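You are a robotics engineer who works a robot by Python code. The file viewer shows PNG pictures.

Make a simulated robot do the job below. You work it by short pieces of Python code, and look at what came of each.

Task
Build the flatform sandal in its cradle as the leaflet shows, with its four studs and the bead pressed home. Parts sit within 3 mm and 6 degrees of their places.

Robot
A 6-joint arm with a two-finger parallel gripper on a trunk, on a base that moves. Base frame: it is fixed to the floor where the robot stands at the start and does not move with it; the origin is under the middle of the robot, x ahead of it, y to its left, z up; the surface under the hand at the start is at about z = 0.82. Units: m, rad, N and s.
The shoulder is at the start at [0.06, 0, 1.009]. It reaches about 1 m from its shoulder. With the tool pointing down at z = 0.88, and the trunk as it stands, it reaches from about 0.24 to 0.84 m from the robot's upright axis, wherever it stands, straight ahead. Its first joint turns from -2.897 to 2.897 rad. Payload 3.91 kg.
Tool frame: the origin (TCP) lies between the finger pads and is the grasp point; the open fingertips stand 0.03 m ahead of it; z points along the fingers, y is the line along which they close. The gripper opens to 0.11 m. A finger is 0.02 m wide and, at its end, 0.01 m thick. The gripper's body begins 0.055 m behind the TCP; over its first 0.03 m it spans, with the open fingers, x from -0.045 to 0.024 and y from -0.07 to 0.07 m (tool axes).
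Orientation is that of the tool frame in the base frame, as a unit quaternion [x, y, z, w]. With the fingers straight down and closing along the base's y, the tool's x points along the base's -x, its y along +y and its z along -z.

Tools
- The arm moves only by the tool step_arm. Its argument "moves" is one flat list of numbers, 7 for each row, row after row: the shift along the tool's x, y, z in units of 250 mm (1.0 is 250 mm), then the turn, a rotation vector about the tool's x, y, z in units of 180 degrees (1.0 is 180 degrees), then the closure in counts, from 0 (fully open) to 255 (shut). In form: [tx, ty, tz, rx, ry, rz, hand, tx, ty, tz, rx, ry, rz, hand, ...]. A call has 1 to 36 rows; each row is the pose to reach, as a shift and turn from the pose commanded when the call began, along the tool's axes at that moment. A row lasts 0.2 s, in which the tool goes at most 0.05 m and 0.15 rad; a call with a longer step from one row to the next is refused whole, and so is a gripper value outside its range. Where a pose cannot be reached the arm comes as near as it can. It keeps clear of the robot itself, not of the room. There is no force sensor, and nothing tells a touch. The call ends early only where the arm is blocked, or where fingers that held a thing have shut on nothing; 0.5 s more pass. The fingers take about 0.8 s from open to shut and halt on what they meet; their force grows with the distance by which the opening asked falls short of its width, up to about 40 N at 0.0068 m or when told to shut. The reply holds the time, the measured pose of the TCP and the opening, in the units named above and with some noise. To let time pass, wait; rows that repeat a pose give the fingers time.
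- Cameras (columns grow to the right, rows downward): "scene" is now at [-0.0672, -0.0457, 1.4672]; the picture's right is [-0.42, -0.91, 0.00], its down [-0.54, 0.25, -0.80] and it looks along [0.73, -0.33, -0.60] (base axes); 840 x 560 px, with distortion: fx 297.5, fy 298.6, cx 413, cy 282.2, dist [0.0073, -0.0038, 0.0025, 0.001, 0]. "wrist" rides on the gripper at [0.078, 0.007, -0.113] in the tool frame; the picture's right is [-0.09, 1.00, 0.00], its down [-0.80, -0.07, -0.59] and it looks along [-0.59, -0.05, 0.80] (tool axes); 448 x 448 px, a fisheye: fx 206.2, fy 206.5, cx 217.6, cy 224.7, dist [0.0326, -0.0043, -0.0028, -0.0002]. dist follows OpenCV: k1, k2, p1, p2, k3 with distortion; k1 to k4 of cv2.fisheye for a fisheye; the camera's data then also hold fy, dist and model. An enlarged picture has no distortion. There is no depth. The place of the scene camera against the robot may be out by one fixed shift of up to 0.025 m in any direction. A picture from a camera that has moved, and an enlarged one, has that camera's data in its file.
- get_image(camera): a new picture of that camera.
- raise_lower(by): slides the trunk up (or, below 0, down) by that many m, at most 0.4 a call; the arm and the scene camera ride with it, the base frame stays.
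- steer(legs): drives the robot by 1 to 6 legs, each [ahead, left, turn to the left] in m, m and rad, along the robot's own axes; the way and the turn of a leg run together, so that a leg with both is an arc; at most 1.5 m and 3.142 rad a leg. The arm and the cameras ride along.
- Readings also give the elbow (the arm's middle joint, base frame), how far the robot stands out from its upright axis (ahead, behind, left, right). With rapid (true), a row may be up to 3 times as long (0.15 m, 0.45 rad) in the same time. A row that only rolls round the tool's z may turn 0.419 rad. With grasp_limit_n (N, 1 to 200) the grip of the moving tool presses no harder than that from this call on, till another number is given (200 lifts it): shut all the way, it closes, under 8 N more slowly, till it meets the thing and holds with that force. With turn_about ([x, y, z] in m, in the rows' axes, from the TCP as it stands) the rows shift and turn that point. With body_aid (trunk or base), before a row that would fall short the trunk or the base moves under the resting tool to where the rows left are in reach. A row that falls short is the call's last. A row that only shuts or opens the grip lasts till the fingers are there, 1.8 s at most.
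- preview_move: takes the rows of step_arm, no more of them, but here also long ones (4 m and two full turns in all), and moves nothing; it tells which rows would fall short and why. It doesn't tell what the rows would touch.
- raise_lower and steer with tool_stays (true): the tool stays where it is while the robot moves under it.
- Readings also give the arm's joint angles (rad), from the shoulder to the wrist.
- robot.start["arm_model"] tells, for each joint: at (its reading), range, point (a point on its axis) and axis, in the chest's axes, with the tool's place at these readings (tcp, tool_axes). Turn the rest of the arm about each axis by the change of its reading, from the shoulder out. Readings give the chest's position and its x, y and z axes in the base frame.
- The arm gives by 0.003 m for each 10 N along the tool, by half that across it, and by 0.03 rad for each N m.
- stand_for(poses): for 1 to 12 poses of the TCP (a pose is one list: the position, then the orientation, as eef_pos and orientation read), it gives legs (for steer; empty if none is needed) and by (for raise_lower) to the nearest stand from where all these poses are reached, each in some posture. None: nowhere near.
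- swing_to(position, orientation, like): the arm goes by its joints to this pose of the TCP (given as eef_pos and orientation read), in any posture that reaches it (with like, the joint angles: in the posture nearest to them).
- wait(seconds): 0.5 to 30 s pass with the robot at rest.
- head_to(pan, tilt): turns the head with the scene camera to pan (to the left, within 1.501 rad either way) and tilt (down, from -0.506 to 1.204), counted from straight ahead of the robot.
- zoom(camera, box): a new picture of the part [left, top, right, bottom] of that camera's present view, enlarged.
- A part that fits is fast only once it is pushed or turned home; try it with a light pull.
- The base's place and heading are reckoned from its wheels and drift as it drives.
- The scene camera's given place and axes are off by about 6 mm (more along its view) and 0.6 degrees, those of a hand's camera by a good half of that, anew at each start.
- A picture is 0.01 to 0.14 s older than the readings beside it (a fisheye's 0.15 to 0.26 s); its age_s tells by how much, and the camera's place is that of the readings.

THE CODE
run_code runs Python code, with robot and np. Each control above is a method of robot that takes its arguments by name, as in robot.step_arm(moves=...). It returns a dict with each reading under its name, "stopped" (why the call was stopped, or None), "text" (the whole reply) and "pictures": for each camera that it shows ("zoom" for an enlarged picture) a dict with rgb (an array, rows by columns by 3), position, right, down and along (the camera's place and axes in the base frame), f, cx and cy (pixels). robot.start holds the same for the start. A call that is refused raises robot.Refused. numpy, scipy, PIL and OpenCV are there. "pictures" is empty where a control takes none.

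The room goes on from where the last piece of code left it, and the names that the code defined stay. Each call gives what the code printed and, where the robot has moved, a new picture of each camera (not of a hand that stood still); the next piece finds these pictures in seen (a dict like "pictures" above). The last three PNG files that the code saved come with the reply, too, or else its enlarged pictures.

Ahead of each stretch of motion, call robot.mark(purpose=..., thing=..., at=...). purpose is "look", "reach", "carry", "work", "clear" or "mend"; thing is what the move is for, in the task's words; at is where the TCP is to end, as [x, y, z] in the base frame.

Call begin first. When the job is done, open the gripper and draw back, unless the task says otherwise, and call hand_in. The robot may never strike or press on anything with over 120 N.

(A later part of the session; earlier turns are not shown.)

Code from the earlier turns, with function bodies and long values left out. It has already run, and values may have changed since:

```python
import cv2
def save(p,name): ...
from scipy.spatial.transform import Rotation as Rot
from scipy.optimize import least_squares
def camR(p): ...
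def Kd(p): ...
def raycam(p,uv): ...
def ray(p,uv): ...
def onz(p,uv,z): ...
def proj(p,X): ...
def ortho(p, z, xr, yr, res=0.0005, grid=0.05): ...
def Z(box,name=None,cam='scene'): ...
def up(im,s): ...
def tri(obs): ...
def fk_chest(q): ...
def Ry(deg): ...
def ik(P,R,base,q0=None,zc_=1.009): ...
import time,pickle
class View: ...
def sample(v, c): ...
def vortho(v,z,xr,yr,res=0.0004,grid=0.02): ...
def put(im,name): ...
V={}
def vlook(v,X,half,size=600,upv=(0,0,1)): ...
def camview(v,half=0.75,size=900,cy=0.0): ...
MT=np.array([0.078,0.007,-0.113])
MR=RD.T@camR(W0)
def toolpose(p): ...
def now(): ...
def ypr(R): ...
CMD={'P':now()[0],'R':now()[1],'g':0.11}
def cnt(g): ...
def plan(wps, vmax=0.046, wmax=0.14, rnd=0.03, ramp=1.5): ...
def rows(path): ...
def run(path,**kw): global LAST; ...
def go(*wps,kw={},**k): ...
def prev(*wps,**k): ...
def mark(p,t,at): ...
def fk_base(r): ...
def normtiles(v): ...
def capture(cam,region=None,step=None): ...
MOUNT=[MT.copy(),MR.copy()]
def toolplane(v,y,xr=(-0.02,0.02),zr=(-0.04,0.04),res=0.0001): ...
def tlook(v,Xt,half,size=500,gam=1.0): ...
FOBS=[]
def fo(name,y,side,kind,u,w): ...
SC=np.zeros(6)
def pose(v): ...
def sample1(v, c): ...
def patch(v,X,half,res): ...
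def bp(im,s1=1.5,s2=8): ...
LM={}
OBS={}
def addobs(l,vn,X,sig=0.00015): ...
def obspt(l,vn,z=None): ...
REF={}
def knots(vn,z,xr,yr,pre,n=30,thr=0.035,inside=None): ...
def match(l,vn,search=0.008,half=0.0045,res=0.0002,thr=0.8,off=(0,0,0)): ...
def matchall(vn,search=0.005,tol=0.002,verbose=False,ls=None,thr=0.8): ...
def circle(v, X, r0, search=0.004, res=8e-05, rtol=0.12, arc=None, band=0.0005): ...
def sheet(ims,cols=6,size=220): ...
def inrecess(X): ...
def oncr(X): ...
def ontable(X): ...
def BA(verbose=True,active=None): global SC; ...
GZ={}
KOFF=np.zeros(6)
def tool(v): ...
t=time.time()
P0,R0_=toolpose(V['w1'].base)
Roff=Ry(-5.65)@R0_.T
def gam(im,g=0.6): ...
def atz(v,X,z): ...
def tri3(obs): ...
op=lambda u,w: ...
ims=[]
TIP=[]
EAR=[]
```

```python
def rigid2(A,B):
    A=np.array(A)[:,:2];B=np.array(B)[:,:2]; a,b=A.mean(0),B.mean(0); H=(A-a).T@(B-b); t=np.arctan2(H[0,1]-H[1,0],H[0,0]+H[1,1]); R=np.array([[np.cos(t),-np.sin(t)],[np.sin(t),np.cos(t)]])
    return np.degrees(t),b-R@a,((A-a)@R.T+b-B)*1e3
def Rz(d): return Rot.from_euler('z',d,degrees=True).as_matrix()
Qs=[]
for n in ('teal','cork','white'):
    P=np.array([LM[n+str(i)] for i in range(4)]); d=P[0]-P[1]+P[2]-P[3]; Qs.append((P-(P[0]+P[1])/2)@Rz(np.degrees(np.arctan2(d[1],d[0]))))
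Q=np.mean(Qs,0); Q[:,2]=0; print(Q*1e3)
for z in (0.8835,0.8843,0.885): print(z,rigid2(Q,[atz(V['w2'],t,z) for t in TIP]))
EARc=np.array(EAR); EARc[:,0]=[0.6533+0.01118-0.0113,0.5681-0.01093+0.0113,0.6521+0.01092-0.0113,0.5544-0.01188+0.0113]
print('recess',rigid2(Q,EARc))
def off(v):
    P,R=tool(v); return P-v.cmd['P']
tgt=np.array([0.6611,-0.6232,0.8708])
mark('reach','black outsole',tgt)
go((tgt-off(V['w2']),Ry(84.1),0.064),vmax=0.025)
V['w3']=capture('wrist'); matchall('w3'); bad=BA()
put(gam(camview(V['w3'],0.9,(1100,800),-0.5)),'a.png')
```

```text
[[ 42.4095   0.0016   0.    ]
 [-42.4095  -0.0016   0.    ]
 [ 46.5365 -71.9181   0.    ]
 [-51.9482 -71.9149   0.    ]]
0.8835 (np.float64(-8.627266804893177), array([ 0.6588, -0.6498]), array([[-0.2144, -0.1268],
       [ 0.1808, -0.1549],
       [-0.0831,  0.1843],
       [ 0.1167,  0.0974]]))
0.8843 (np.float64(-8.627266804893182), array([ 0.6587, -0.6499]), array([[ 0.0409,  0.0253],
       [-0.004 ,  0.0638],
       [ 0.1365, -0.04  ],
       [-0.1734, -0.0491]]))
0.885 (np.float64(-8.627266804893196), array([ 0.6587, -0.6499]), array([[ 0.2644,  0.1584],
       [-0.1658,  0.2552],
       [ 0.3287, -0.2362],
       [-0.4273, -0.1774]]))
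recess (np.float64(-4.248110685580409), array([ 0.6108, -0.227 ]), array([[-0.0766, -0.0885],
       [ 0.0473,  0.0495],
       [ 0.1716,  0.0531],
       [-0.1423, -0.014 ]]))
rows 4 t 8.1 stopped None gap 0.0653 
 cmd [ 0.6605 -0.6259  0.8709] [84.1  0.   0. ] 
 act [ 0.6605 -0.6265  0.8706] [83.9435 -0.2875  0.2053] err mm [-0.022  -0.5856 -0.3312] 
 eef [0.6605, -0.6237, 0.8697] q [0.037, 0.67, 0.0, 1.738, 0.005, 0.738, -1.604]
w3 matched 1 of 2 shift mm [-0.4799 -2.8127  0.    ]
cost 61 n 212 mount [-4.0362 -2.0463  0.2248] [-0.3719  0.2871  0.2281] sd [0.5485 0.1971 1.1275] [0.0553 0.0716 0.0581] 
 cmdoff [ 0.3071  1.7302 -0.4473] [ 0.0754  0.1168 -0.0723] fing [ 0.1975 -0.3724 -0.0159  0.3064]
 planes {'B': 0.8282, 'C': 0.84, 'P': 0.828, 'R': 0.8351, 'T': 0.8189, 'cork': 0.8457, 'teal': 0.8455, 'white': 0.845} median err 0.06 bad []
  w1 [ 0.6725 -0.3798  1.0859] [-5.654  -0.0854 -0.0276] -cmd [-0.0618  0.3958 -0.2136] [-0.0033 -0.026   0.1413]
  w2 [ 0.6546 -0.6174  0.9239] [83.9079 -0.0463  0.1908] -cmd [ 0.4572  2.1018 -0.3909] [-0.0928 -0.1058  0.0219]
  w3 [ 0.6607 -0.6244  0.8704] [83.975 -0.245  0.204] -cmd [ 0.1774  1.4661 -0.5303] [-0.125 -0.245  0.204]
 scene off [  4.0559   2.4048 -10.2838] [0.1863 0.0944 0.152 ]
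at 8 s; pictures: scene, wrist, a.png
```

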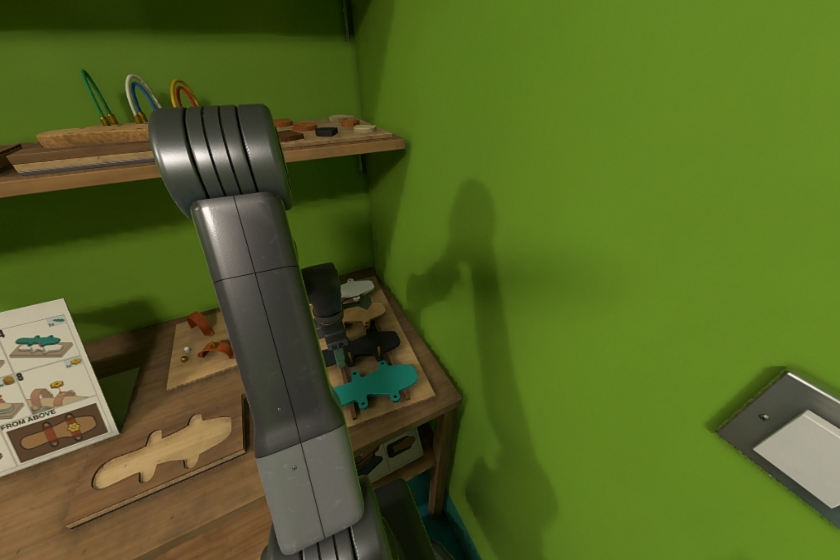

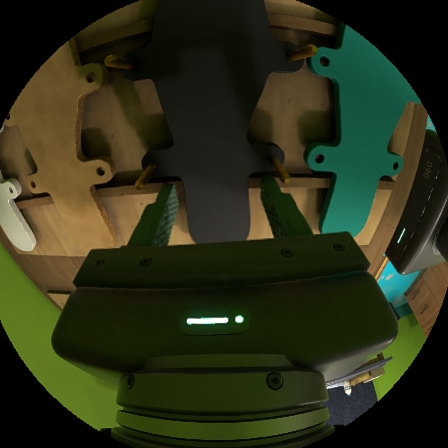

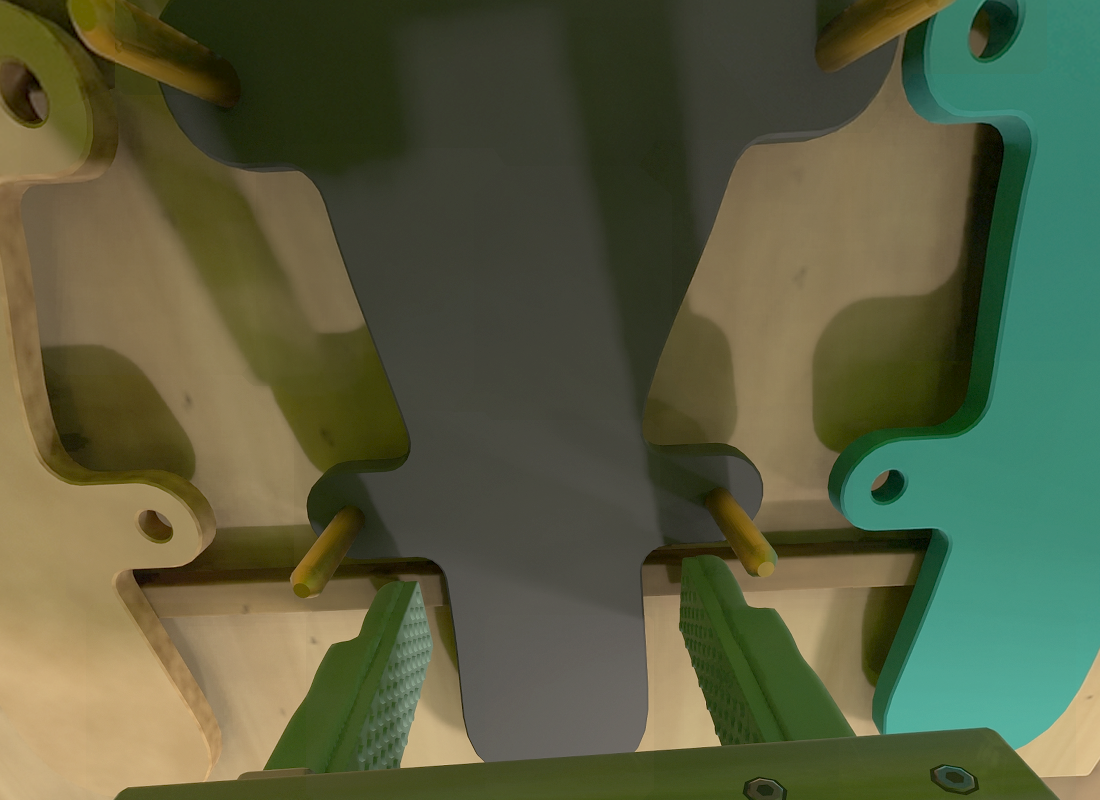

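```python
def circobs(vn,ls,r0,search=0.002,res=0.00008,rtol=0.06,band=0.0004,add=True,maxr=0.12e-3):
    ims=[]
    for l in ls:
        c=circle(V[vn],LM[l],r0,search,res,rtol,band=band)
        if c is None: continue
        ok=c[2]<maxr; print(vn,l,(c[0]-LM[l])[:2]*1e3,round(c[1]*2e3,2),round(c[2]*1e3,3),ok)
        if ok and add: addobs(l,vn,c[0])
        cv2.putText(c[3],vn+l,(3,14),0,0.5,(255,255,0)); ims.append(c[3])
    return ims
ims=circobs('w3',['teal0','teal1','teal2','cork0','cork1','cork3','white1'],0.0036,0.004)
bad=BA(False)
for i in range(4): LM['tipA%d'%i]=np.r_[0.6587,-0.6502,GZ['B']+0.0555]+Rz(-8.63)@Q[i]
TA=['tipA%d'%i for i in range(4)]
for vn in ('w2','w3'): ims+=circobs(vn,TA,0.0015,0.0012,0.00004,0.04,0.0002)
matchall('w3',0.002,0.001,thr=0.7); print(knots('w3',GZ['B'],(0.48,0.98),(-0.76,-0.52),'B',60,0.015)); 
for vn in ('w2','w1','s1'): matchall(vn,0.002,0.001)
bad=BA(); put(sheet(ims),'a.png'); print(rigid2(Q,[LM[l] for l in TA]))
```

```text
w3 teal0 [ 3.0518 -1.4105] 7.02 0.019 True
w3 teal1 [ 4.4478 -1.3499] 7.45 0.053 True
w3 teal2 [3.3333 0.3783] 7.04 0.024 True
w3 cork0 [-3.4731 -0.1124] 6.93 0.043 True
w3 cork1 [-1.4073 -0.6674] 7.14 0.034 True
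w3 cork3 [-0.6296  0.963 ] 6.95 0.031 True
cost 103 n 224 mount [-3.7343 -2.0095 -0.4029] [-0.3595  0.2822  0.2197] sd [0.5448 0.1901 1.1215] [0.0544 0.0688 0.0577] 
 cmdoff [ 0.1313  1.3404 -0.2419] [ 0.07    0.1067 -0.0745] fing [ 0.4398 -0.3342 -0.0038  0.2339]
 planes {'B': 0.8265, 'C': 0.8384, 'P': 0.8263, 'R': 0.8335, 'T': 0.8172, 'cork': 0.844, 'teal': 0.8439, 'white': 0.8433} median err 0.067 bad [(('B3', 'w3'), 1.1)]
w2 tipA0 [ 0.8057 -0.6209] 2.99 0.015 True
w2 tipA1 [ 0.0597 -0.5476] 3.02 0.022 True
w2 tipA2 [ 0.6403 -1.2053] 2.96 0.029 True
w2 tipA3 [-0.1551 -1.1043] 3.04 0.021 True
w3 tipA0 [ 0.6379 -0.5936] 2.98 0.01 True
w3 tipA1 [ 0.1761 -0.7049] 3.03 0.014 True
w3 tipA2 [ 0.674  -1.0518] 3.03 0.03 True
w3 tipA3 [ 0.0841 -1.1632] 3.02 0.051 True
w3 matched 4 of 5 shift mm [-0.5573 -0.3857  0.    ]
2
w2 no matches
w1 no matches
s1 matched 2 of 2 shift mm [-0.2493 -0.3807  0.    ]
cost 114 n 243 mount [-3.6638 -1.9491 -0.4183] [-0.384   0.2635  0.2226] sd [0.5428 0.1848 1.1214] [0.0511 0.0672 0.0577] 
 cmdoff [ 0.1219  1.3145 -0.2088] [ 0.0753  0.1009 -0.0779] fing [ 0.4583 -0.3317 -0.0039  0.2283]
 planes {'B': 0.8264, 'C': 0.8383, 'P': 0.8263, 'R': 0.8333, 'T': 0.8171, 'cork': 0.844, 'teal': 0.8438, 'tipA': 0.8815, 'white': 0.8432} median err 0.069 bad [(('B3', 'w3'), 1.21)]
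  w1 [ 0.6729 -0.3789  1.0853] [-5.6248 -0.0861 -0.0016] -cmd [ 0.3488  1.2974 -0.7357] [ 0.0259 -0.0266  0.1672]
  w2 [ 0.6551 -0.6178  0.9226] [83.9302 -0.0615  0.1865] -cmd [ 0.9003  1.7719 -1.7209] [-0.0705 -0.1209  0.0177]
  w3 [ 0.6599 -0.625   0.8722] [83.9357 -0.1819  0.2076] -cmd [-0.6521  0.9289  1.2973] [-0.1643 -0.1819  0.2076]
 scene off [ 1.6876  2.3478 -8.8471] [0.1889 0.0779 0.1421]
(np.float64(-8.609006388609377), array([ 0.659 , -0.6511]), array([[-0.595 , -0.3653],
       [ 0.3791, -0.4479],
       [-0.4324,  0.4719],
       [ 0.6483,  0.3414]]))
at 8 s; pictures: a.png
```

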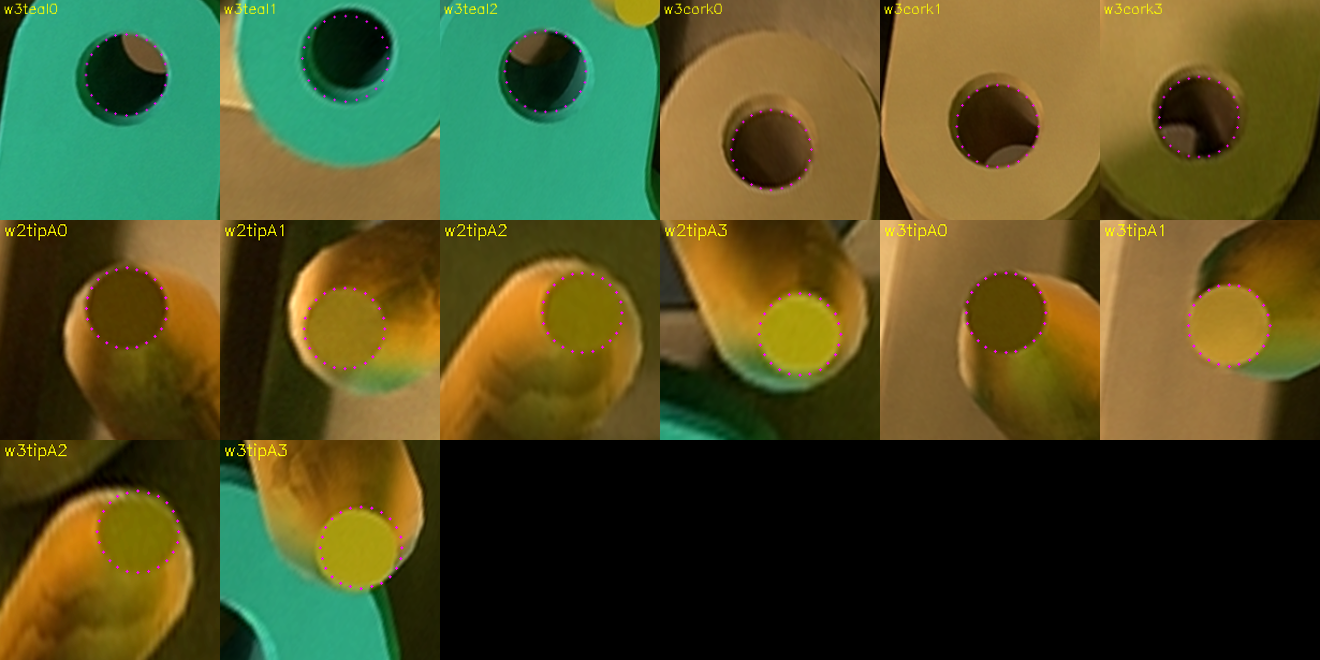

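```python
import inspect
def hold(g=None,n=1,**kw): return run([(CMD['P'],CMD['R'],CMD['g'] if g is None else g)]*n,**kw)
mark('reach','black outsole',CMD['P'])
hold(0.0)
OBS.pop(('B3','w3'))
V['w4']=capture('wrist')
V['w3'].stale=0.1; V['w1'].stale=0.4
def BA(verbose=3,keep=None):
    global SC
    ls=[l for l in LM if sum((l,v) in OBS for v in V)>=2]; vs=[v for v in V if any((l,v) in OBS for l in ls)]
    grp=lambda l:l.rstrip('0123456789'); gs=sorted({grp(l) for l in ls if not l.startswith('_')})
    li={l:i for i,l in enumerate(ls)}; vi={v:i for i,v in enumerate(vs)}; gi={g:i for i,g in enumerate(gs)}
    keys=[k for k in OBS if k[0] in li and k[1] in vi]; Li=np.array([li[k[0]] for k in keys]); Vi=np.array([vi[k[1]] for k in keys]); C=np.array([OBS[k][0] for k in keys]); Sg=np.array([OBS[k][1] for k in keys])
    E1=np.cross(C,[0,1,0]); E1/=np.linalg.norm(E1,axis=1,keepdims=True); E2=np.cross(C,E1)
    O0=np.array([pose(V[v])[0] for v in vs]); R0=np.array([pose(V[v])[1] for v in vs]); L0=np.array([LM[l] for l in ls])
    Sg=Sg*np.clip(np.linalg.norm(L0[Li]-O0[Vi],axis=1)/0.4,0.5,1)
    gl=np.array([li[l] for l in ls if grp(l) in gi]); gg=np.array([gi[grp(l)] for l in ls if grp(l) in gi]); G0=np.array([np.median(L0[gl[gg==i],2]) for i in range(len(gs))])
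    wv=[v for v in vs if V[v].cam=='wrist']; wi=[vi[v] for v in wv]
    Pc=np.array([toolpose(V[v].base)[0] for v in wv]); Rc=np.array([toolpose(V[v].base)[1] for v in wv]); Pe=np.array([V[v].read['eef_pos'] for v in wv]); Re=Rot.from_quat([V[v].read['orientation'] for v in wv]).as_matrix()
    Pk=np.array([V[v].cmd['P'] for v in wv]); Rk=np.array([V[v].cmd['R'] for v in wv]); ws=np.array([getattr(V[v],'stale',1) for v in wv])[:,None]; wk=np.array([0.1 if (v=='w1' or getattr(V[v],'touch',0)) else 1 for v in wv])[:,None]*ws
    nv,nl=len(vs),len(ls)
    def rv(A,B):
        M=A@np.swapaxes(B,-1,-2); return 0.5*np.stack([M[...,2,1]-M[...,1,2],M[...,0,2]-M[...,2,0],M[...,1,0]-M[...,0,1]],-1)
    sv=[v for v in vs if V[v].cam=='scene']; si=[vi[v] for v in sv]; pairs=np.array([(vi[a],vi[b]) for a,b in zip(sv[:-1],sv[1:]) if V[a].head==V[b].head])
    So=np.array([V[v].base['position'] for v in sv]); SR=np.array([camR(V[v].base) for v in sv])
    Fc=np.array([o[3] for o in FOBS]); Fs=np.array([o[1] for o in FOBS]); F2=np.array([o[0]!='w1' for o in FOBS]); Fk=np.array([{'far':-1,'near':1,'tip':0}[o[2]] for o in FOBS])
    def un(x):
        p=x[16:16+6*nv].reshape(-1,6)
        return MT+x[:3],MR@Rot.from_rotvec(x[3:6]).as_matrix(),O0+p[:,:3],R0@Rot.from_rotvec(p[:,3:]).as_matrix(),L0+x[16+6*nv:16+6*nv+3*nl].reshape(-1,3),G0+x[16+6*nv+3*nl:]
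    def f(x,raw=False):
        mt,mr,O,R,L,G=un(x); c=np.einsum('ni,nij->nj',L[Li]-O[Vi],R[Vi]); e=np.c_[(c*E1).sum(1),(c*E2).sum(1)]
        if raw: return e
        e=e/Sg[:,None]; n2=(e**2).sum(1,keepdims=True)/4+1e-12; out=[(e*np.sqrt(np.log1p(n2)/n2)).ravel()]
        e=(L[gl,2]-G[gg])/0.0001; out.append(np.sign(e)*2*np.sqrt(np.log1p(e*e/4)))
        Rt=R[wi]@mr.T; Pt=O[wi]-Rt@mt
        out+=[((Pt-Pc)/0.0012*ws).ravel(),((Pt-Pe)/0.0012*ws).ravel(),(rv(Rt,Rc)/0.0015).ravel(),(rv(Rt,Re)/0.002).ravel(),((Pt-Pk-x[6:9])/0.0007*wk).ravel(),((rv(Rt,Rk)-x[9:12])/0.003*wk).ravel(),x[:3]/0.004,x[3:6]/0.007,x[6:12]/0.003]
        d=Fc@mr.T; y=Fs*(np.where(F2,0.0378+x[15],0.055)+0.0004+x[12]); X=mt+d*((y-mt[1])/d[:,1])[:,None]
        out+=[np.where(Fk==0,X[:,2]-0.03-x[14],X[:,0]-Fk*(0.01+x[13]))/0.00025,x[12:16]/0.0005]
        a,b=pairs.T; out+=[((O[a]-O[b])/0.0004).ravel(),(rv(R[a],R[b])/0.0005).ravel(),((O[si]-So)/0.03).ravel(),(rv(R[si],SR)/0.03).ravel()]
        return np.concatenate(out)
    x=np.zeros(16+6*nv+3*nl+len(gs))
    for it in range(12):
        f0=f(x); J=np.empty((len(f0),len(x)))
        for i in range(len(x)):
            x[i]+=1e-8; J[:,i]=(f(x)-f0)/1e-8; x[i]-=1e-8
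        H=J.T@J; dx=-np.linalg.solve(H+np.eye(len(x))*100,J.T@f0); a=1
        while a>0.01 and (f(x+a*dx)**2).sum()>f0@f0: a/=2
        x+=a*dx
        if np.abs(a*dx).max()<2e-5: break
    mt,mr,O,R,L,G=un(x); MOUNT[:]=[mt,mr]
    for v in vs: V[v].o,V[v].R=O[vi[v]],R[vi[v]]
    for l in ls: LM[l]=L[li[l]]
    for l in LM:
        if l not in li and grp(l) in gi:
            vv=[v for v in V if (l,v) in OBS]
            if vv: LM[l]=obspt(l,vv[0],G[gi[grp(l)]])
    v=V[sv[-1]]; SC=np.r_[v.o-v.base['position'],Rot.from_matrix(camR(v.base).T@v.R).as_rotvec()]
    e=np.linalg.norm(f(x,True),axis=1)*1e3; sd=np.sqrt(np.diag(np.linalg.pinv(H)))
    GZ.update(zip(gs,G)); KOFF[:]=x[6:12]
    print('it',it,'cost',round(f0@f0),'n',len(f0)-len(x),'mount',((mt-MT)*1e3).round(2),np.degrees(x[3:6]).round(2),'sd',(sd[:3]*1e3).round(2),'\n cmdoff',(x[6:9]*1e3).round(2),np.degrees(x[9:12]).round(2),'fing',(x[12:16]*1e3).round(2))
    print(' planes',{g:round(float(z),4) for g,z in zip(gs,G)},'median err',np.median(e).round(3),'bad',[(k,round(float(a),2)) for k,a in zip(keys,e) if a>0.5])
    if verbose:
        for v in wv[-verbose:]:
            P,Rt=tool(V[v]); print(' ',v,P,ypr(Rt).round(2),'-cmd',((P-V[v].cmd['P'])*1e3).round(2),(ypr(Rt)-ypr(V[v].cmd['R'])).round(2),'nobs',sum(k[1]==v for k in keys))
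    for k,a in zip(keys,e):
        if a>0.7 and REF.get(k[0])!=k[1]: OBS.pop(k)
def pnp(vn):
    v=V[vn]; o,R=pose(v); ks=[k for k in OBS if k[1]==vn and k[0] in LM]
    if not ks: return
    L=np.array([LM[k[0]] for k in ks]); C=np.array([OBS[k][0] for k in ks])
    def f(x): return np.r_[np.cross((L-o-x[:3])@(R@Rot.from_rotvec(x[3:]).as_matrix()),C).ravel()/0.00015,x[:3]/0.003,x[3:]/0.004]
    x=least_squares(f,np.zeros(6),loss='soft_l1',x_scale=1e-3).x; v.o,v.R=o+x[:3],R@Rot.from_rotvec(x[3:]).as_matrix()
BA()
ims=circobs('w4',['teal0','teal1','teal2','cork0','cork1','cork3'],0.0035,0.003); pnp('w4'); matchall('w4',0.002,0.001,thr=0.7)
BA(4)
ims+=circobs('w4',TA,0.0015,0.002,0.00004,0.04,0.0002,add=False)
put(sheet(ims),'a.png')
V['s4']=capture('scene',(300,310,420,400)); V['s4'].head=0; V['s4'].o,V['s4'].R=pose(V['s2'])
put(gam(vlook(V['s4'],(0.64,-0.64,0.85),0.06,700)['rgb']),'b.png')
```

```text
rows 1 t 9.3 stopped None gap 0.0504 
 cmd [ 0.6605 -0.6259  0.8709] [84.1  0.   0. ] 
 act [ 0.6618 -0.6254  0.8705] [84.1568  0.0002  0.0631] err mm [ 1.2589  0.4904 -0.4476] 
 eef [0.6608, -0.6232, 0.8696] q [0.035, 0.67, 0.0, 1.74, 0.002, 0.733, -1.602]
it 5 cost 83 n 241 mount [-4.02 -1.98  0.24] [-0.38  0.26  0.23] sd [0.59 0.19 1.21] 
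 cmdoff [0.57 2.5  0.1 ] [ 0.01  0.06 -0.04] fing [ 0.2  -0.37 -0.01  0.31]
 planes {'B': 0.8292, 'C': 0.841, 'P': 0.829, 'R': 0.8361, 'T': 0.8199, 'cork': 0.8467, 'teal': 0.8465, 'tipA': 0.8844, 'white': 0.8459} median err 0.059 bad [(('B68', 's1'), 0.5)]
  w1 [ 0.6727 -0.3801  1.0858] [-5.63 -0.09 -0.02] -cmd [ 0.2   0.03 -0.25] [ 0.02 -0.03  0.15] nobs 46
  w2 [ 0.6548 -0.6169  0.9243] [83.93 -0.06  0.18] -cmd [0.62 2.64 0.07] [-0.07 -0.12  0.01] nobs 23
  w3 [ 0.6596 -0.624   0.8746] [83.93 -0.22  0.23] -cmd [-0.95  1.85  3.7 ] [-0.17 -0.22  0.23] nobs 15
w4 teal0 [ 2.1328 -1.6878] 7.17 0.02 True
w4 teal1 [ 2.7383 -1.9435] 7.01 0.041 True
w4 teal2 [ 2.2623 -1.398 ] 7.18 0.02 True
w4 cork0 [ 1.2947 -1.2964] 7.09 0.039 True
w4 cork1 [ 1.4639 -1.5122] 7.32 0.038 True
w4 cork3 [ 1.6843 -1.2874] 7.1 0.024 True
w4 matched 7 of 8 shift mm [-0.0047  0.0345  0.    ]
it 2 cost 104 n 279 mount [-3.97 -1.98  0.22] [-0.39  0.27  0.23] sd [0.59 0.18 1.2 ] 
 cmdoff [ 0.63  2.03 -0.35] [ 0.03  0.06 -0.01] fing [ 0.21 -0.37 -0.01  0.3 ]
 planes {'B': 0.8284, 'C': 0.8402, 'P': 0.8282, 'R': 0.8352, 'T': 0.819, 'cork': 0.8459, 'teal': 0.8457, 'tipA': 0.8837, 'white': 0.8451} median err 0.056 bad [(('teal1', 'w3'), 0.52), (('B68', 's1'), 0.59)]
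  w1 [ 0.6731 -0.3796  1.0857] [-5.61 -0.1  -0.02] -cmd [ 0.63  0.57 -0.34] [ 0.04 -0.04  0.15] nobs 46
  w2 [ 0.6554 -0.617   0.9239] [83.95 -0.06  0.17] -cmd [ 1.22  2.48 -0.37] [-0.05 -0.12  0.  ] nobs 23
  w3 [ 0.6602 -0.6242  0.8741] [83.95 -0.22  0.22] -cmd [-0.32  1.68  3.17] [-0.15 -0.22  0.22] nobs 15
  w4 [ 0.6606 -0.6242  0.8705] [84.13 -0.05  0.07] -cmd [ 0.07  1.7  -0.4 ] [ 0.03 -0.05  0.07] nobs 13
w4 tipA0 [-0.1602  1.1568] 2.98 0.01 True
w4 tipA1 [-0.5595 -0.1758] 3.06 0.01 True
w4 tipA2 [1.128  0.9858] 3.03 0.028 True
w4 tipA3 [ 0.6012 -0.7718] 3.07 0.031 True
at 9 s; pictures: scene, wrist, a.png, b.png
```

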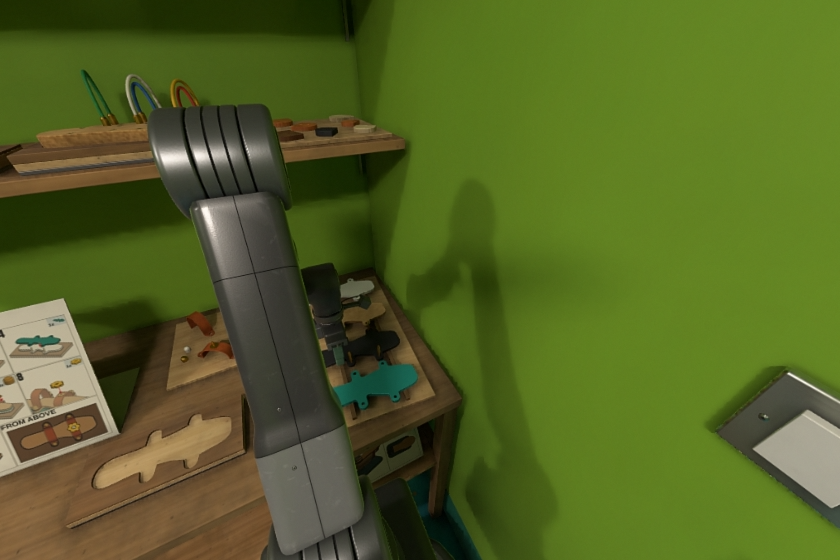

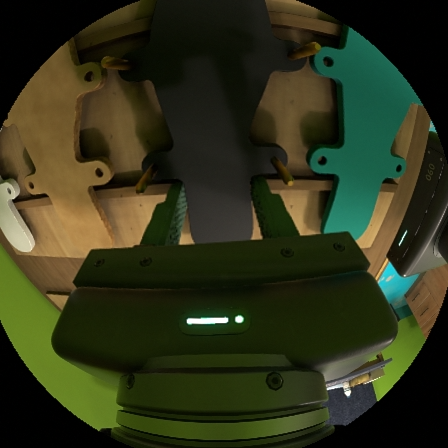

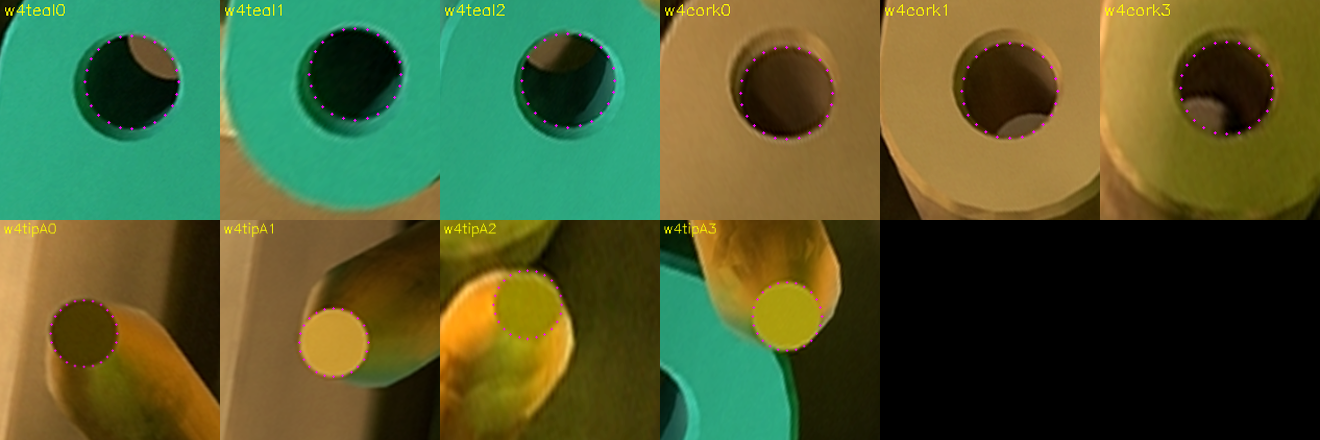

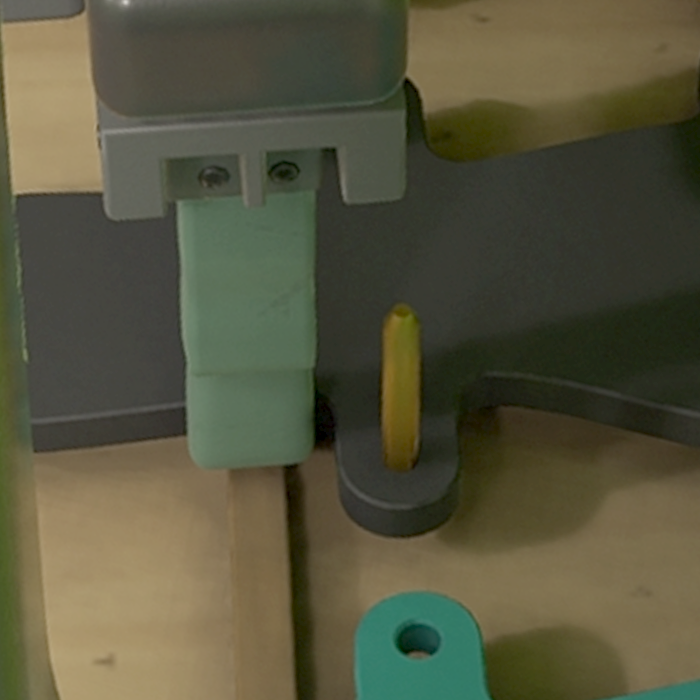

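```python
def go(*wps,kw={},settle=1,**k):
    p=plan(wps,**k); return run(p+[p[-1]]*settle,**kw)
def fitpose(v,model,pts,P0,R0,ws=(0.01,0.2)):
    o,_=pose(v); D=np.array(pts)-o; D/=np.linalg.norm(D,axis=1,keepdims=True)
    def f(x): return np.r_[np.cross(model@(Rot.from_rotvec(x[3:]).as_matrix()@R0).T+P0+x[:3]-o,D).ravel()/1e-4,x[:3]/ws[0],x[3:]/ws[1]]
    s=least_squares(f,np.zeros(6),x_scale=1e-3); x=s.x
    return P0+x[:3],Rot.from_rotvec(x[3:]).as_matrix()@R0,np.linalg.norm(s.fun[:-6].reshape(-1,3),axis=1)*0.1
def eul(R): return Rot.from_matrix(R).as_euler('ZYX',degrees=True).round(2)
def tips(v,P,R,search=0.002):
    cs=[circle(v,P+R@q,0.0015,search,0.00005,0.06,band=0.0002) for q in Q]; ok=[i for i in range(4) if cs[i] and cs[i][2]<6e-5]
    P,R,e=fitpose(v,Q[ok],[cs[i][0] for i in ok],P,R); print('tips',ok,P,eul(R),e.round(2)); return P,R,[c[3] for c in cs if c]
def inhand(v,P,R):
    Pt,Rt=tool(v); return Rt.T@(P-Pt),Rt.T@R
def fromhand(v,H):
    Pt,Rt=tool(v); return Pt+Rt@H[0],Rt@H[1]
Pb,Rb,ims=tips(V['w4'],(LM['tipA0']+LM['tipA1'])/2,Rz(-7.6)); HB=inhand(V['w4'],Pb,Rb); print(HB[0])
mark('carry','black outsole',(0.611,-0.2,0.871))
go((CMD['P']+[0,0,0.03],None,None),vmax=0.02)
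V['w5']=capture('wrist'); circobs('w5',['teal0','teal2','cork0','cork1','cork3'],0.0035,0.003); pnp('w5'); matchall('w5',0.002,0.001,thr=0.7); BA()
Pb,Rb,ims=tips(V['w5'],*fromhand(V['w5'],HB),0.004); print(inhand(V['w5'],Pb,Rb)[0]); put(sheet(ims,4),'a.png')
```

```text
tips [0, 1, 2, 3] [ 0.659  -0.6498  0.8842] [-7.58  0.19  0.03] [0.02 0.03 0.02 0.03]
[ 0.0256 -0.001  -0.0137]
rows 4 t 10.2 stopped None gap 0.0504 
 cmd [ 0.6605 -0.6259  0.9009] [84.1  0.   0. ] 
 act [ 0.6611 -0.6264  0.9006] [84.1779 -0.0291  0.1674] err mm [ 0.5726 -0.4987 -0.3148] 
 eef [0.66, -0.6249, 0.9007] q [0.04, 0.607, 0.0, 1.721, 0.003, 0.813, -1.611]
w5 teal0 [0.2197 0.1425] 7.32 0.018 True
w5 teal2 [ 0.037  -0.9033] 7.33 0.043 True
w5 cork0 [ 3.5335 -0.0865] 6.59 0.139 False
w5 cork1 [ 2.5843 -0.371 ] 7.48 0.043 True
w5 cork3 [ 2.3194 -1.312 ] 7.36 0.039 True
w5 matched 7 of 8 shift mm [-0.0122  0.0829  0.    ]
it 2 cost 140 n 313 mount [-4.02 -1.94  0.3 ] [-0.39  0.25  0.23] sd [0.58 0.17 1.2 ] 
 cmdoff [ 0.42  1.48 -0.36] [0.06 0.05 0.02] fing [ 0.18 -0.38 -0.01  0.31]
 planes {'B': 0.8293, 'C': 0.841, 'P': 0.829, 'R': 0.8361, 'T': 0.8199, 'cork': 0.8467, 'teal': 0.8466, 'tipA': 0.8845, 'white': 0.846} median err 0.053 bad [(('teal1', 'w3'), 0.52), (('B68', 's1'), 0.6), (('B3', 'w5'), 0.58)]
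  w3 [ 0.6604 -0.6242  0.8749] [83.95 -0.24  0.22] -cmd [-0.11  1.7   3.97] [-0.15 -0.24  0.22] nobs 15
  w4 [ 0.6608 -0.6242  0.8713] [84.13 -0.06  0.07] -cmd [0.28 1.72 0.39] [ 0.03 -0.06  0.07] nobs 13
  w5 [ 0.6601 -0.6256  0.899 ] [84.21 -0.02  0.17] -cmd [-0.44  0.3  -1.9 ] [ 0.11 -0.02  0.17] nobs 11
tips [0, 1, 2, 3] [ 0.6585 -0.6511  0.9125] [-7.51  0.09  0.09] [0.03 0.03 0.03 0.03]
[ 0.0255 -0.001  -0.0136]
at 10 s; pictures: scene, wrist, a.png
```

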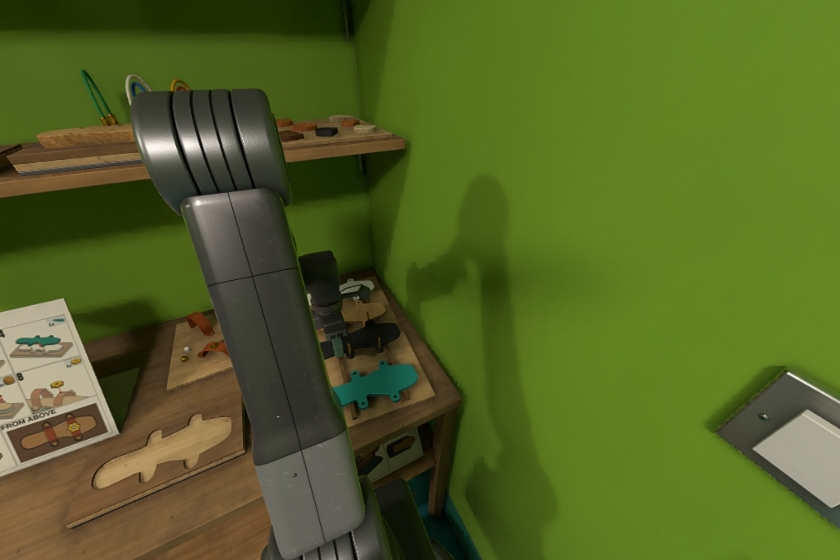

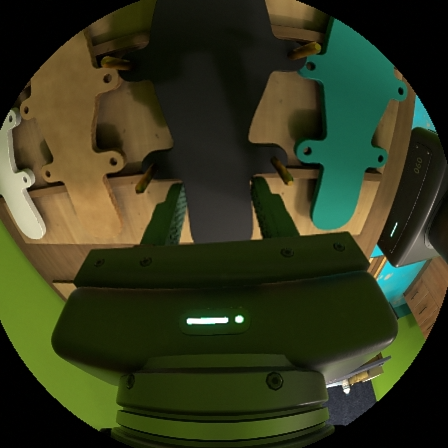

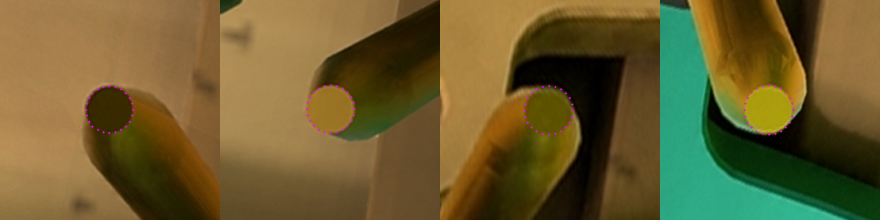

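```python
V['w5'].stale=0.2
mark('look','cradle',CMD['P'])
LAST=robot.head_to(pan=0.8,tilt=0.85)
b=robot.get_image(camera='scene')['pictures']['scene']
uv=proj(b,[[0.5,-0.08,0.83],[0.5,-0.5,0.83],[1.03,-0.5,0.88],[1.03,-0.22,0.9],[0.7,-0.08,0.83]]); print(uv,b['position'])
V['s5']=capture('scene',(*uv.min(0),*uv.max(0))); V['s5'].head=1
matchall('s5',0.008,0.004); pnp('s5'); matchall('s5',0.002,0.001); BA(0)
print(knots('s5',GZ['P'],(0.78,1.02),(-0.47,-0.24),'P',40,0.015)); matchall('s2',0.002,0.001); matchall('w1',0.002,0.001); BA(0)
def recess():
    E=[]
    for X,arc,s in [((0.6535,-0.2302),(-75,75),1),((0.5685,-0.2240),(105,255),-1),((0.652,-0.3022),(-75,75),1),((0.554,-0.2947),(105,255),-1)]:
        c=circle(V['w1'],np.r_[X,GZ['C']],0.0113,0.001,0.0001,0.02,arc=arc,band=0.0004); E.append(c[0]+[s*(c[1]-0.0113),0,0])
    return rigid2(Q,E)
RC=recess(); print(RC)
def toolfor(H,P,R):
    Rt=R@H[1].T; return np.array(P)-Rt@H[0],Rt
Pb,Rb,ims=tips(V['w5'],*fromhand(V['w5'],HB)); HB=inhand(V['w5'],Pb,Rb)
Pt,Rt=toolfor(HB,np.r_[RC[1],GZ['C']+0.0452+0.007],Rz(RC[0])); print(Pt,ypr(Rt))
mark('carry','black outsole',Pt-[0,0,0.008])
go((CMD['P']+[-0.003,0.04,0.012],None,None),(Pt-KOFF[:3]+[0,0,0.028],Rt,None),(Pt-KOFF[:3],Rt,None),settle=2)
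V['w6']=capture('wrist'); matchall('w6',0.004,0.002,thr=0.7); pnp('w6'); matchall('w6',0.002,0.001,thr=0.7); BA()
Pb,Rb,ims=tips(V['w6'],*fromhand(V['w6'],HB)); print(recess()[:2])
put(gam(vortho(V['w6'],GZ['C'],(0.52,0.70),(-0.385,-0.125),0.00025,0.01),0.8),'a.png')
```

```text
[[415.833  284.7163]
 [568.3431 381.9131]
 [645.0943 238.2758]
 [553.5635 196.9852]
 [457.5014 246.8579]] [ 0.0893 -0.4165  1.4449]
s5 matched 24 of 26 shift mm [ 5.6933 -7.4861  0.    ]
s5 matched 29 of 29 shift mm [-0.0675 -0.0462  0.    ]
it 2 cost 134 n 419 mount [-3.97 -1.94  0.22] [-0.4   0.25  0.23] sd [0.58 0.17 1.2 ] 
 cmdoff [ 0.61  2.01 -0.34] [ 0.03  0.06 -0.01] fing [ 0.21 -0.37 -0.01  0.3 ]
 planes {'B': 0.8285, 'C': 0.8403, 'P': 0.8282, 'R': 0.8354, 'T': 0.8192, 'cork': 0.846, 'teal': 0.8458, 'tipA': 0.8838, 'white': 0.8453} median err 0.052 bad [(('teal1', 'w3'), 0.51), (('B68', 's1'), 0.6), (('B3', 'w5'), 0.57)]
5
s2 matched 5 of 5 shift mm [-0.0823 -0.128   0.    ]
w1 no matches
it 2 cost 139 n 429 mount [-3.96 -1.94  0.22] [-0.4   0.25  0.23] sd [0.58 0.17 1.2 ] 
 cmdoff [ 0.61  2.01 -0.34] [ 0.03  0.06 -0.01] fing [ 0.21 -0.37 -0.01  0.3 ]
 planes {'B': 0.8285, 'C': 0.8404, 'P': 0.8283, 'R': 0.8354, 'T': 0.8193, 'cork': 0.846, 'teal': 0.8459, 'tipA': 0.8838, 'white': 0.8453} median err 0.05 bad [(('teal1', 'w3'), 0.52), (('B68', 's1'), 0.56), (('B3', 'w5'), 0.56)]
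(np.float64(-4.254543601010526), array([ 0.6114, -0.227 ]), array([[-0.0651, -0.1066],
       [ 0.0119,  0.021 ],
       [ 0.1507,  0.0593],
       [-0.0975,  0.0264]]))
tips [0, 1, 2, 3] [ 0.6583 -0.6513  0.9119] [-7.47  0.14  0.19] [0.04 0.05 0.04 0.04]
[ 0.6116 -0.2013  0.8789] [87.4291  0.1078 -0.0296]
rows 14 t 15.5 stopped None gap 0.0504 
 cmd [ 0.6109 -0.2033  0.8792] [87.4291  0.1078 -0.0296] 
 act [ 0.6097 -0.2049  0.8804] [87.3722  0.0796 -0.2596] err mm [-1.2125 -1.5755  1.1528] 
 eef [0.6088, -0.203, 0.8799] q [-0.918, 0.707, 0.0, 1.621, -0.005, 0.813, -0.7]
w6 matched 12 of 12 shift mm [ 0.4047 -1.8822  0.    ]
w6 no matches
it 2 cost 159 n 465 mount [-3.99 -1.83  0.28] [-0.4   0.21  0.26] sd [0.56 0.14 1.17] 
 cmdoff [-0.1   1.19  0.03] [-0.03  0.05 -0.02] fing [ 0.19 -0.38 -0.01  0.31]
 planes {'B': 0.8286, 'C': 0.8405, 'P': 0.8283, 'R': 0.8355, 'T': 0.8194, 'cork': 0.8461, 'teal': 0.8459, 'tipA': 0.8839, 'white': 0.8453} median err 0.05 bad [(('teal1', 'w3'), 0.51), (('B68', 's1'), 0.56), (('B3', 'w5'), 0.56)]
  w4 [ 0.6603 -0.6246  0.8709] [84.12 -0.07  0.07] -cmd [-0.2   1.25 -0.08] [ 0.02 -0.07  0.07] nobs 13
  w5 [ 0.6596 -0.6261  0.8986] [84.2  -0.02  0.18] -cmd [-0.95 -0.19 -2.35] [ 0.1  -0.02  0.18] nobs 11
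  w6 [ 0.6099 -0.2029  0.8795] [87.39  0.13 -0.21] -cmd [-1.02  0.41  0.24] [-0.03  0.03 -0.18] nobs 12
tips [0, 1, 2, 3] [ 0.6097 -0.2284  0.8931] [-4.37 -0.1  -0.15] [0.04 0.04 0.04 0.04]
(np.float64(-4.334138982617653), array([ 0.6115, -0.2269]))
at 16 s; pictures: scene, wrist, a.png
```

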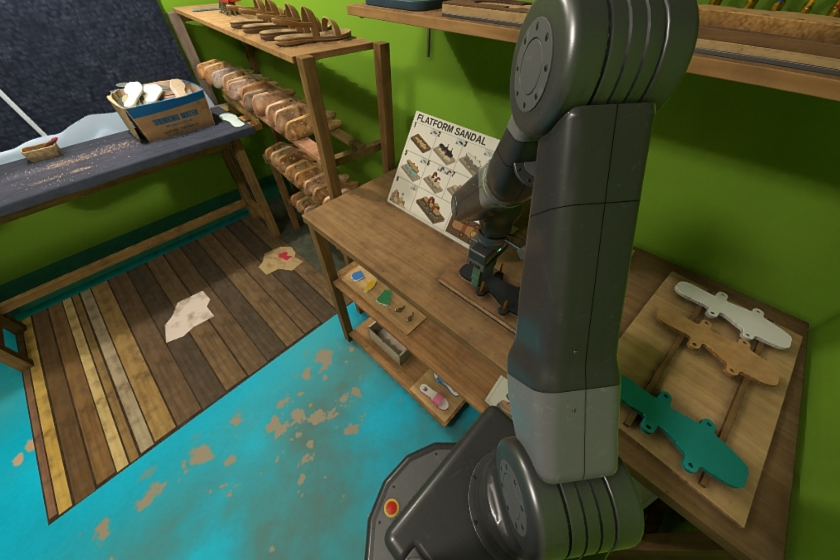

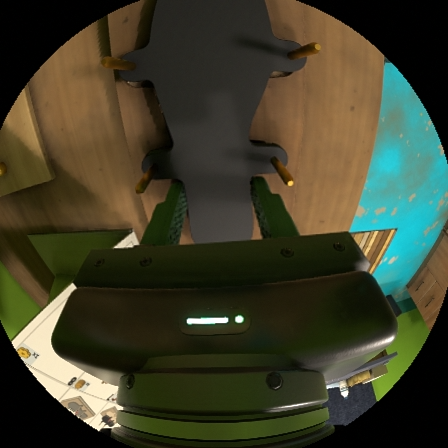

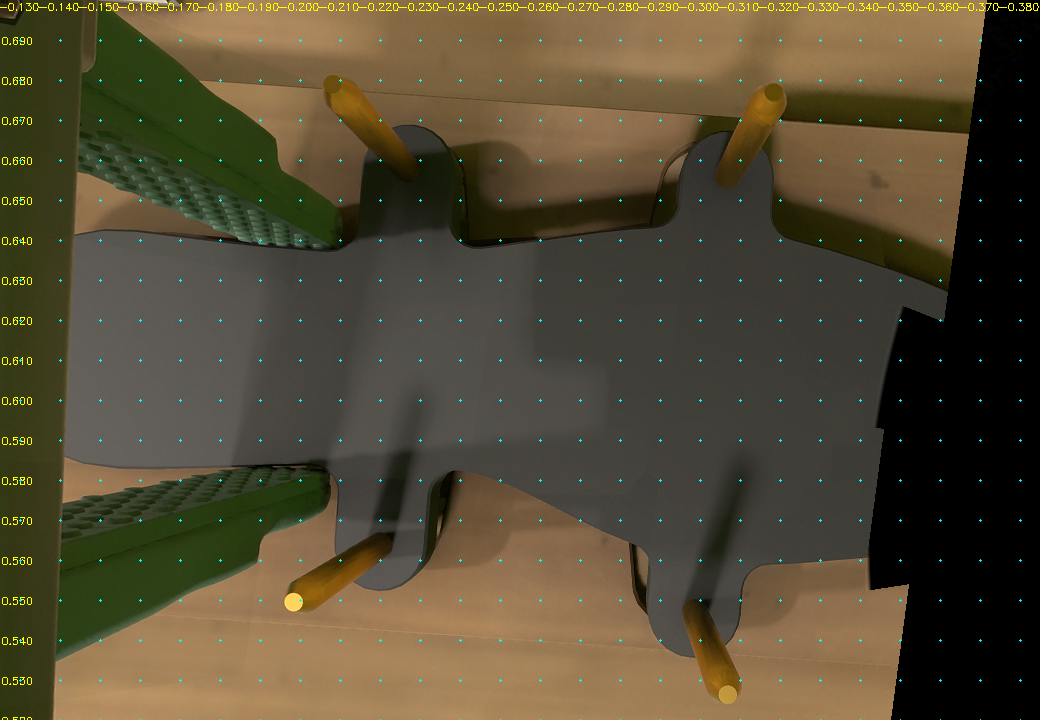

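```python
zl=Z([380,100,510,235],'c.png')
NV=[6]
def look(ba=False,search=0.003,region=None,holes=()):
    NV[0]+=1; vn='w%d'%NV[0]; v=V[vn]=capture('wrist',region); v.name=vn
    P=CMD['P']+KOFF[:3]; P=(2*P+toolpose(v.base)[0]+LAST['eef_pos'])/4; R=toolpose(v.base)[1]; v.o,v.R=P+R@MOUNT[0],R@MOUNT[1]
    if holes: circobs(vn,holes,0.0035,search); pnp(vn)
    matchall(vn,search,0.002,thr=0.72); pnp(vn); matchall(vn,0.0015,0.001,thr=0.7); pnp(vn)
    if ba: BA(2)
    P,R=tool(v); ks=[k for k in OBS if k[1]==vn]; e=[np.linalg.norm(np.cross((LM[k[0]]-v.o)@v.R,OBS[k][0]))*1e3 for k in ks]
    print(vn,'tool',P,ypr(R).round(2),'-cmd',((P-CMD['P'])*1e3).round(2),(ypr(R)-ypr(CMD['R'])).round(2),'n',len(e),'err',np.round(np.median(e),2) if e else None); return v
def nudge(d,yaw=0,g=None,about=None,**k):
    P=CMD['P']+d
    if about is not None: P=P+(Rz(yaw)-np.eye(3))@(CMD['P']-about)
    k.setdefault('vmax',0.01); k.setdefault('settle',2)
    return go((P,Rz(yaw)@CMD['R'],g),**k)
nudge(np.array([0.0018,0.0015,-0.0059]))
v=look(); Pb,Rb,ims=tips(v,*fromhand(v,HB)); RC=recess(); print(RC[:2])
def scap(X,half=0.07,head=1):
    b=robot.get_image(camera='scene')['pictures']['scene']; uv=proj(b,X); h=half/np.linalg.norm(np.array(X)-b['position'])*330
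    s=capture('scene',(uv[0]-max(h,68),uv[1]-max(h,45),uv[0]+max(h,68),uv[1]+max(h,45))); s.head=head; s.o,s.R=pose(V['s5']); return s
s=scap((0.6,-0.22,0.85),0.1); put(gam(vlook(s,(0.6,-0.22,0.85),0.11,(1000,700))['rgb']),'a.png')
```

```text
rows 4 t 16.4 stopped None gap 0.0504 
 cmd [ 0.6127 -0.2018  0.8733] [87.4291  0.1078 -0.0296] 
 act [ 0.6124 -0.2025  0.8743] [87.3047  0.1509 -0.2198] err mm [-0.3803 -0.7092  1.0201] 
 eef [0.6116, -0.2027, 0.8749] q [-0.916, 0.721, 0.0, 1.616, -0.005, 0.805, -0.702]
w7 matched 11 of 11 shift mm [0.5255 1.4556 0.    ]
w7 no matches
w7 tool [ 0.6119 -0.2031  0.8741] [87.37  0.07 -0.27] -cmd [-0.83 -1.25  0.79] [-0.06 -0.04 -0.24] n 11 err 0.07
tips [0, 1, 2, 3] [ 0.6117 -0.2286  0.8878] [-4.39 -0.04 -0.2 ] [0.04 0.04 0.04 0.04]
(np.float64(-4.334138982617653), array([ 0.6115, -0.2269]))
at 16 s; pictures: scene, wrist, c.png, a.png
```

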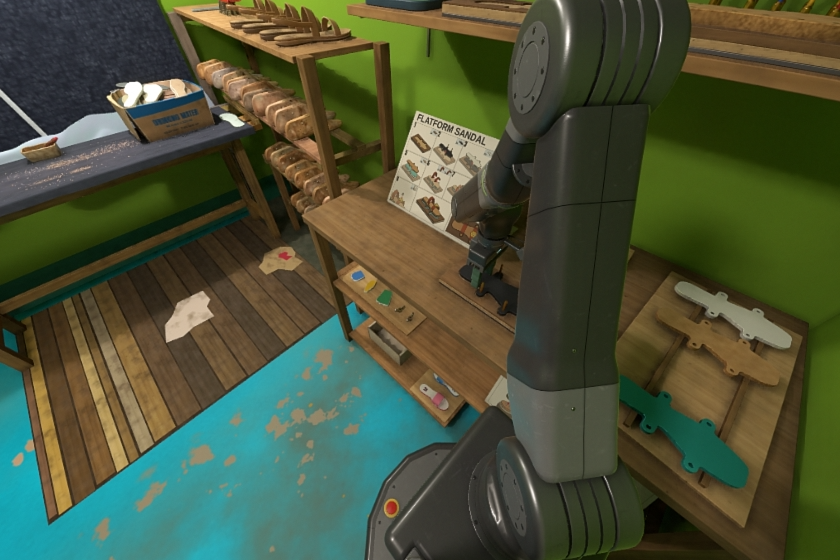

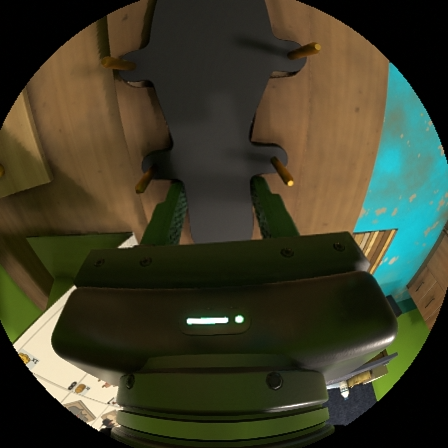

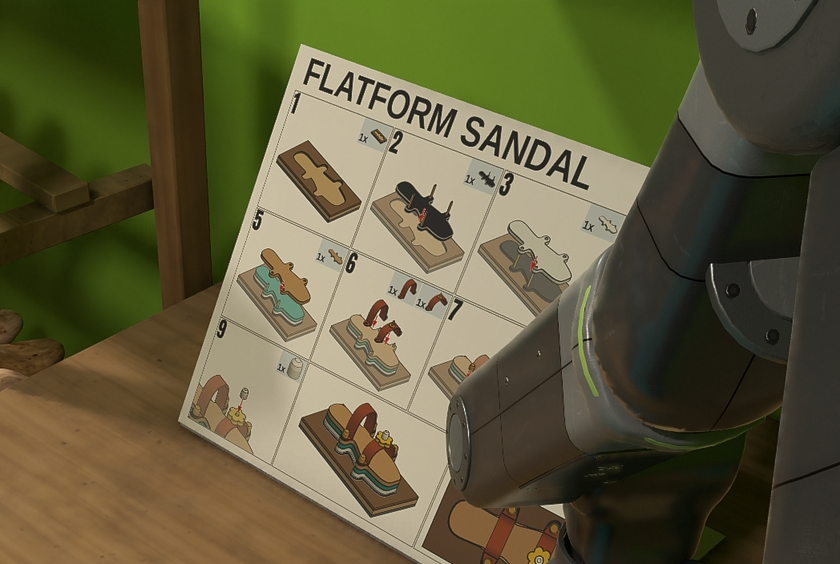

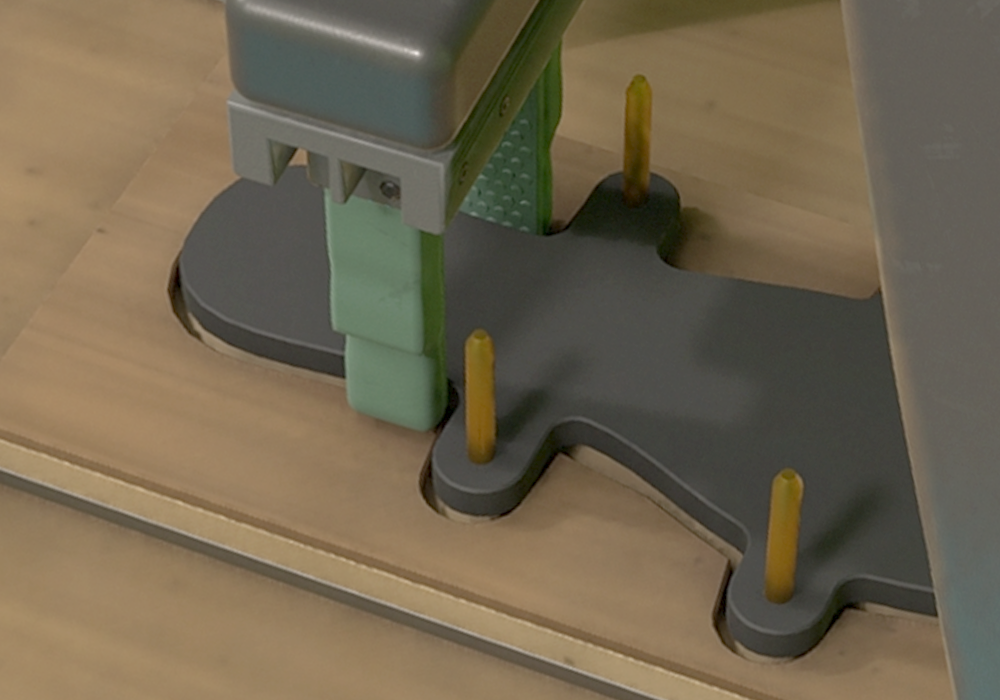

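```python
P=CMD['P'].copy()
run([(P+[-0.0002,0.0017,-0.0006],CMD['R'],0),(P+[-0.0002,0.0018,-0.0016],CMD['R'],0),(P+[-0.0002,0.0018,-0.003],CMD['R'],0),(P+[-0.0002,0.0018,-0.0033],CMD['R'],0),(P+[-0.0002,0.0018,-0.0033],CMD['R'],0)])
v=look(); Pb,Rb,ims=tips(v,*fromhand(v,HB)); print(RC[:2])
s=scap((0.6,-0.22,0.85),0.1); put(gam(vlook(s,(0.6,-0.22,0.85),0.11,(1000,700))['rgb']),'a.png')
```

```text
rows 5 t 17.5 stopped None gap 0.0504 
 cmd [ 0.6125 -0.2     0.87  ] [87.4291  0.1078 -0.0296] 
 act [ 0.6118 -0.2015  0.8706] [87.3989 -0.089  -0.8785] err mm [-0.7824 -1.4997  0.5956] 
 eef [0.6118, -0.2005, 0.8713] q [-0.922, 0.731, 0.0, 1.607, -0.012, 0.813, -0.693]
w8 matched 13 of 13 shift mm [0.2038 0.5091 0.    ]
w8 no matches
w8 tool [ 0.6116 -0.2006  0.8716] [87.44 -0.06 -0.87] -cmd [-0.9  -0.54  1.55] [ 0.01 -0.17 -0.84] n 13 err 0.09
tips [0, 1, 2, 3] [ 0.6115 -0.2259  0.8856] [-4.32  0.02 -0.83] [0.04 0.04 0.04 0.03]
(np.float64(-4.334138982617653), array([ 0.6115, -0.2269]))
at 18 s; pictures: scene, wrist, a.png
```

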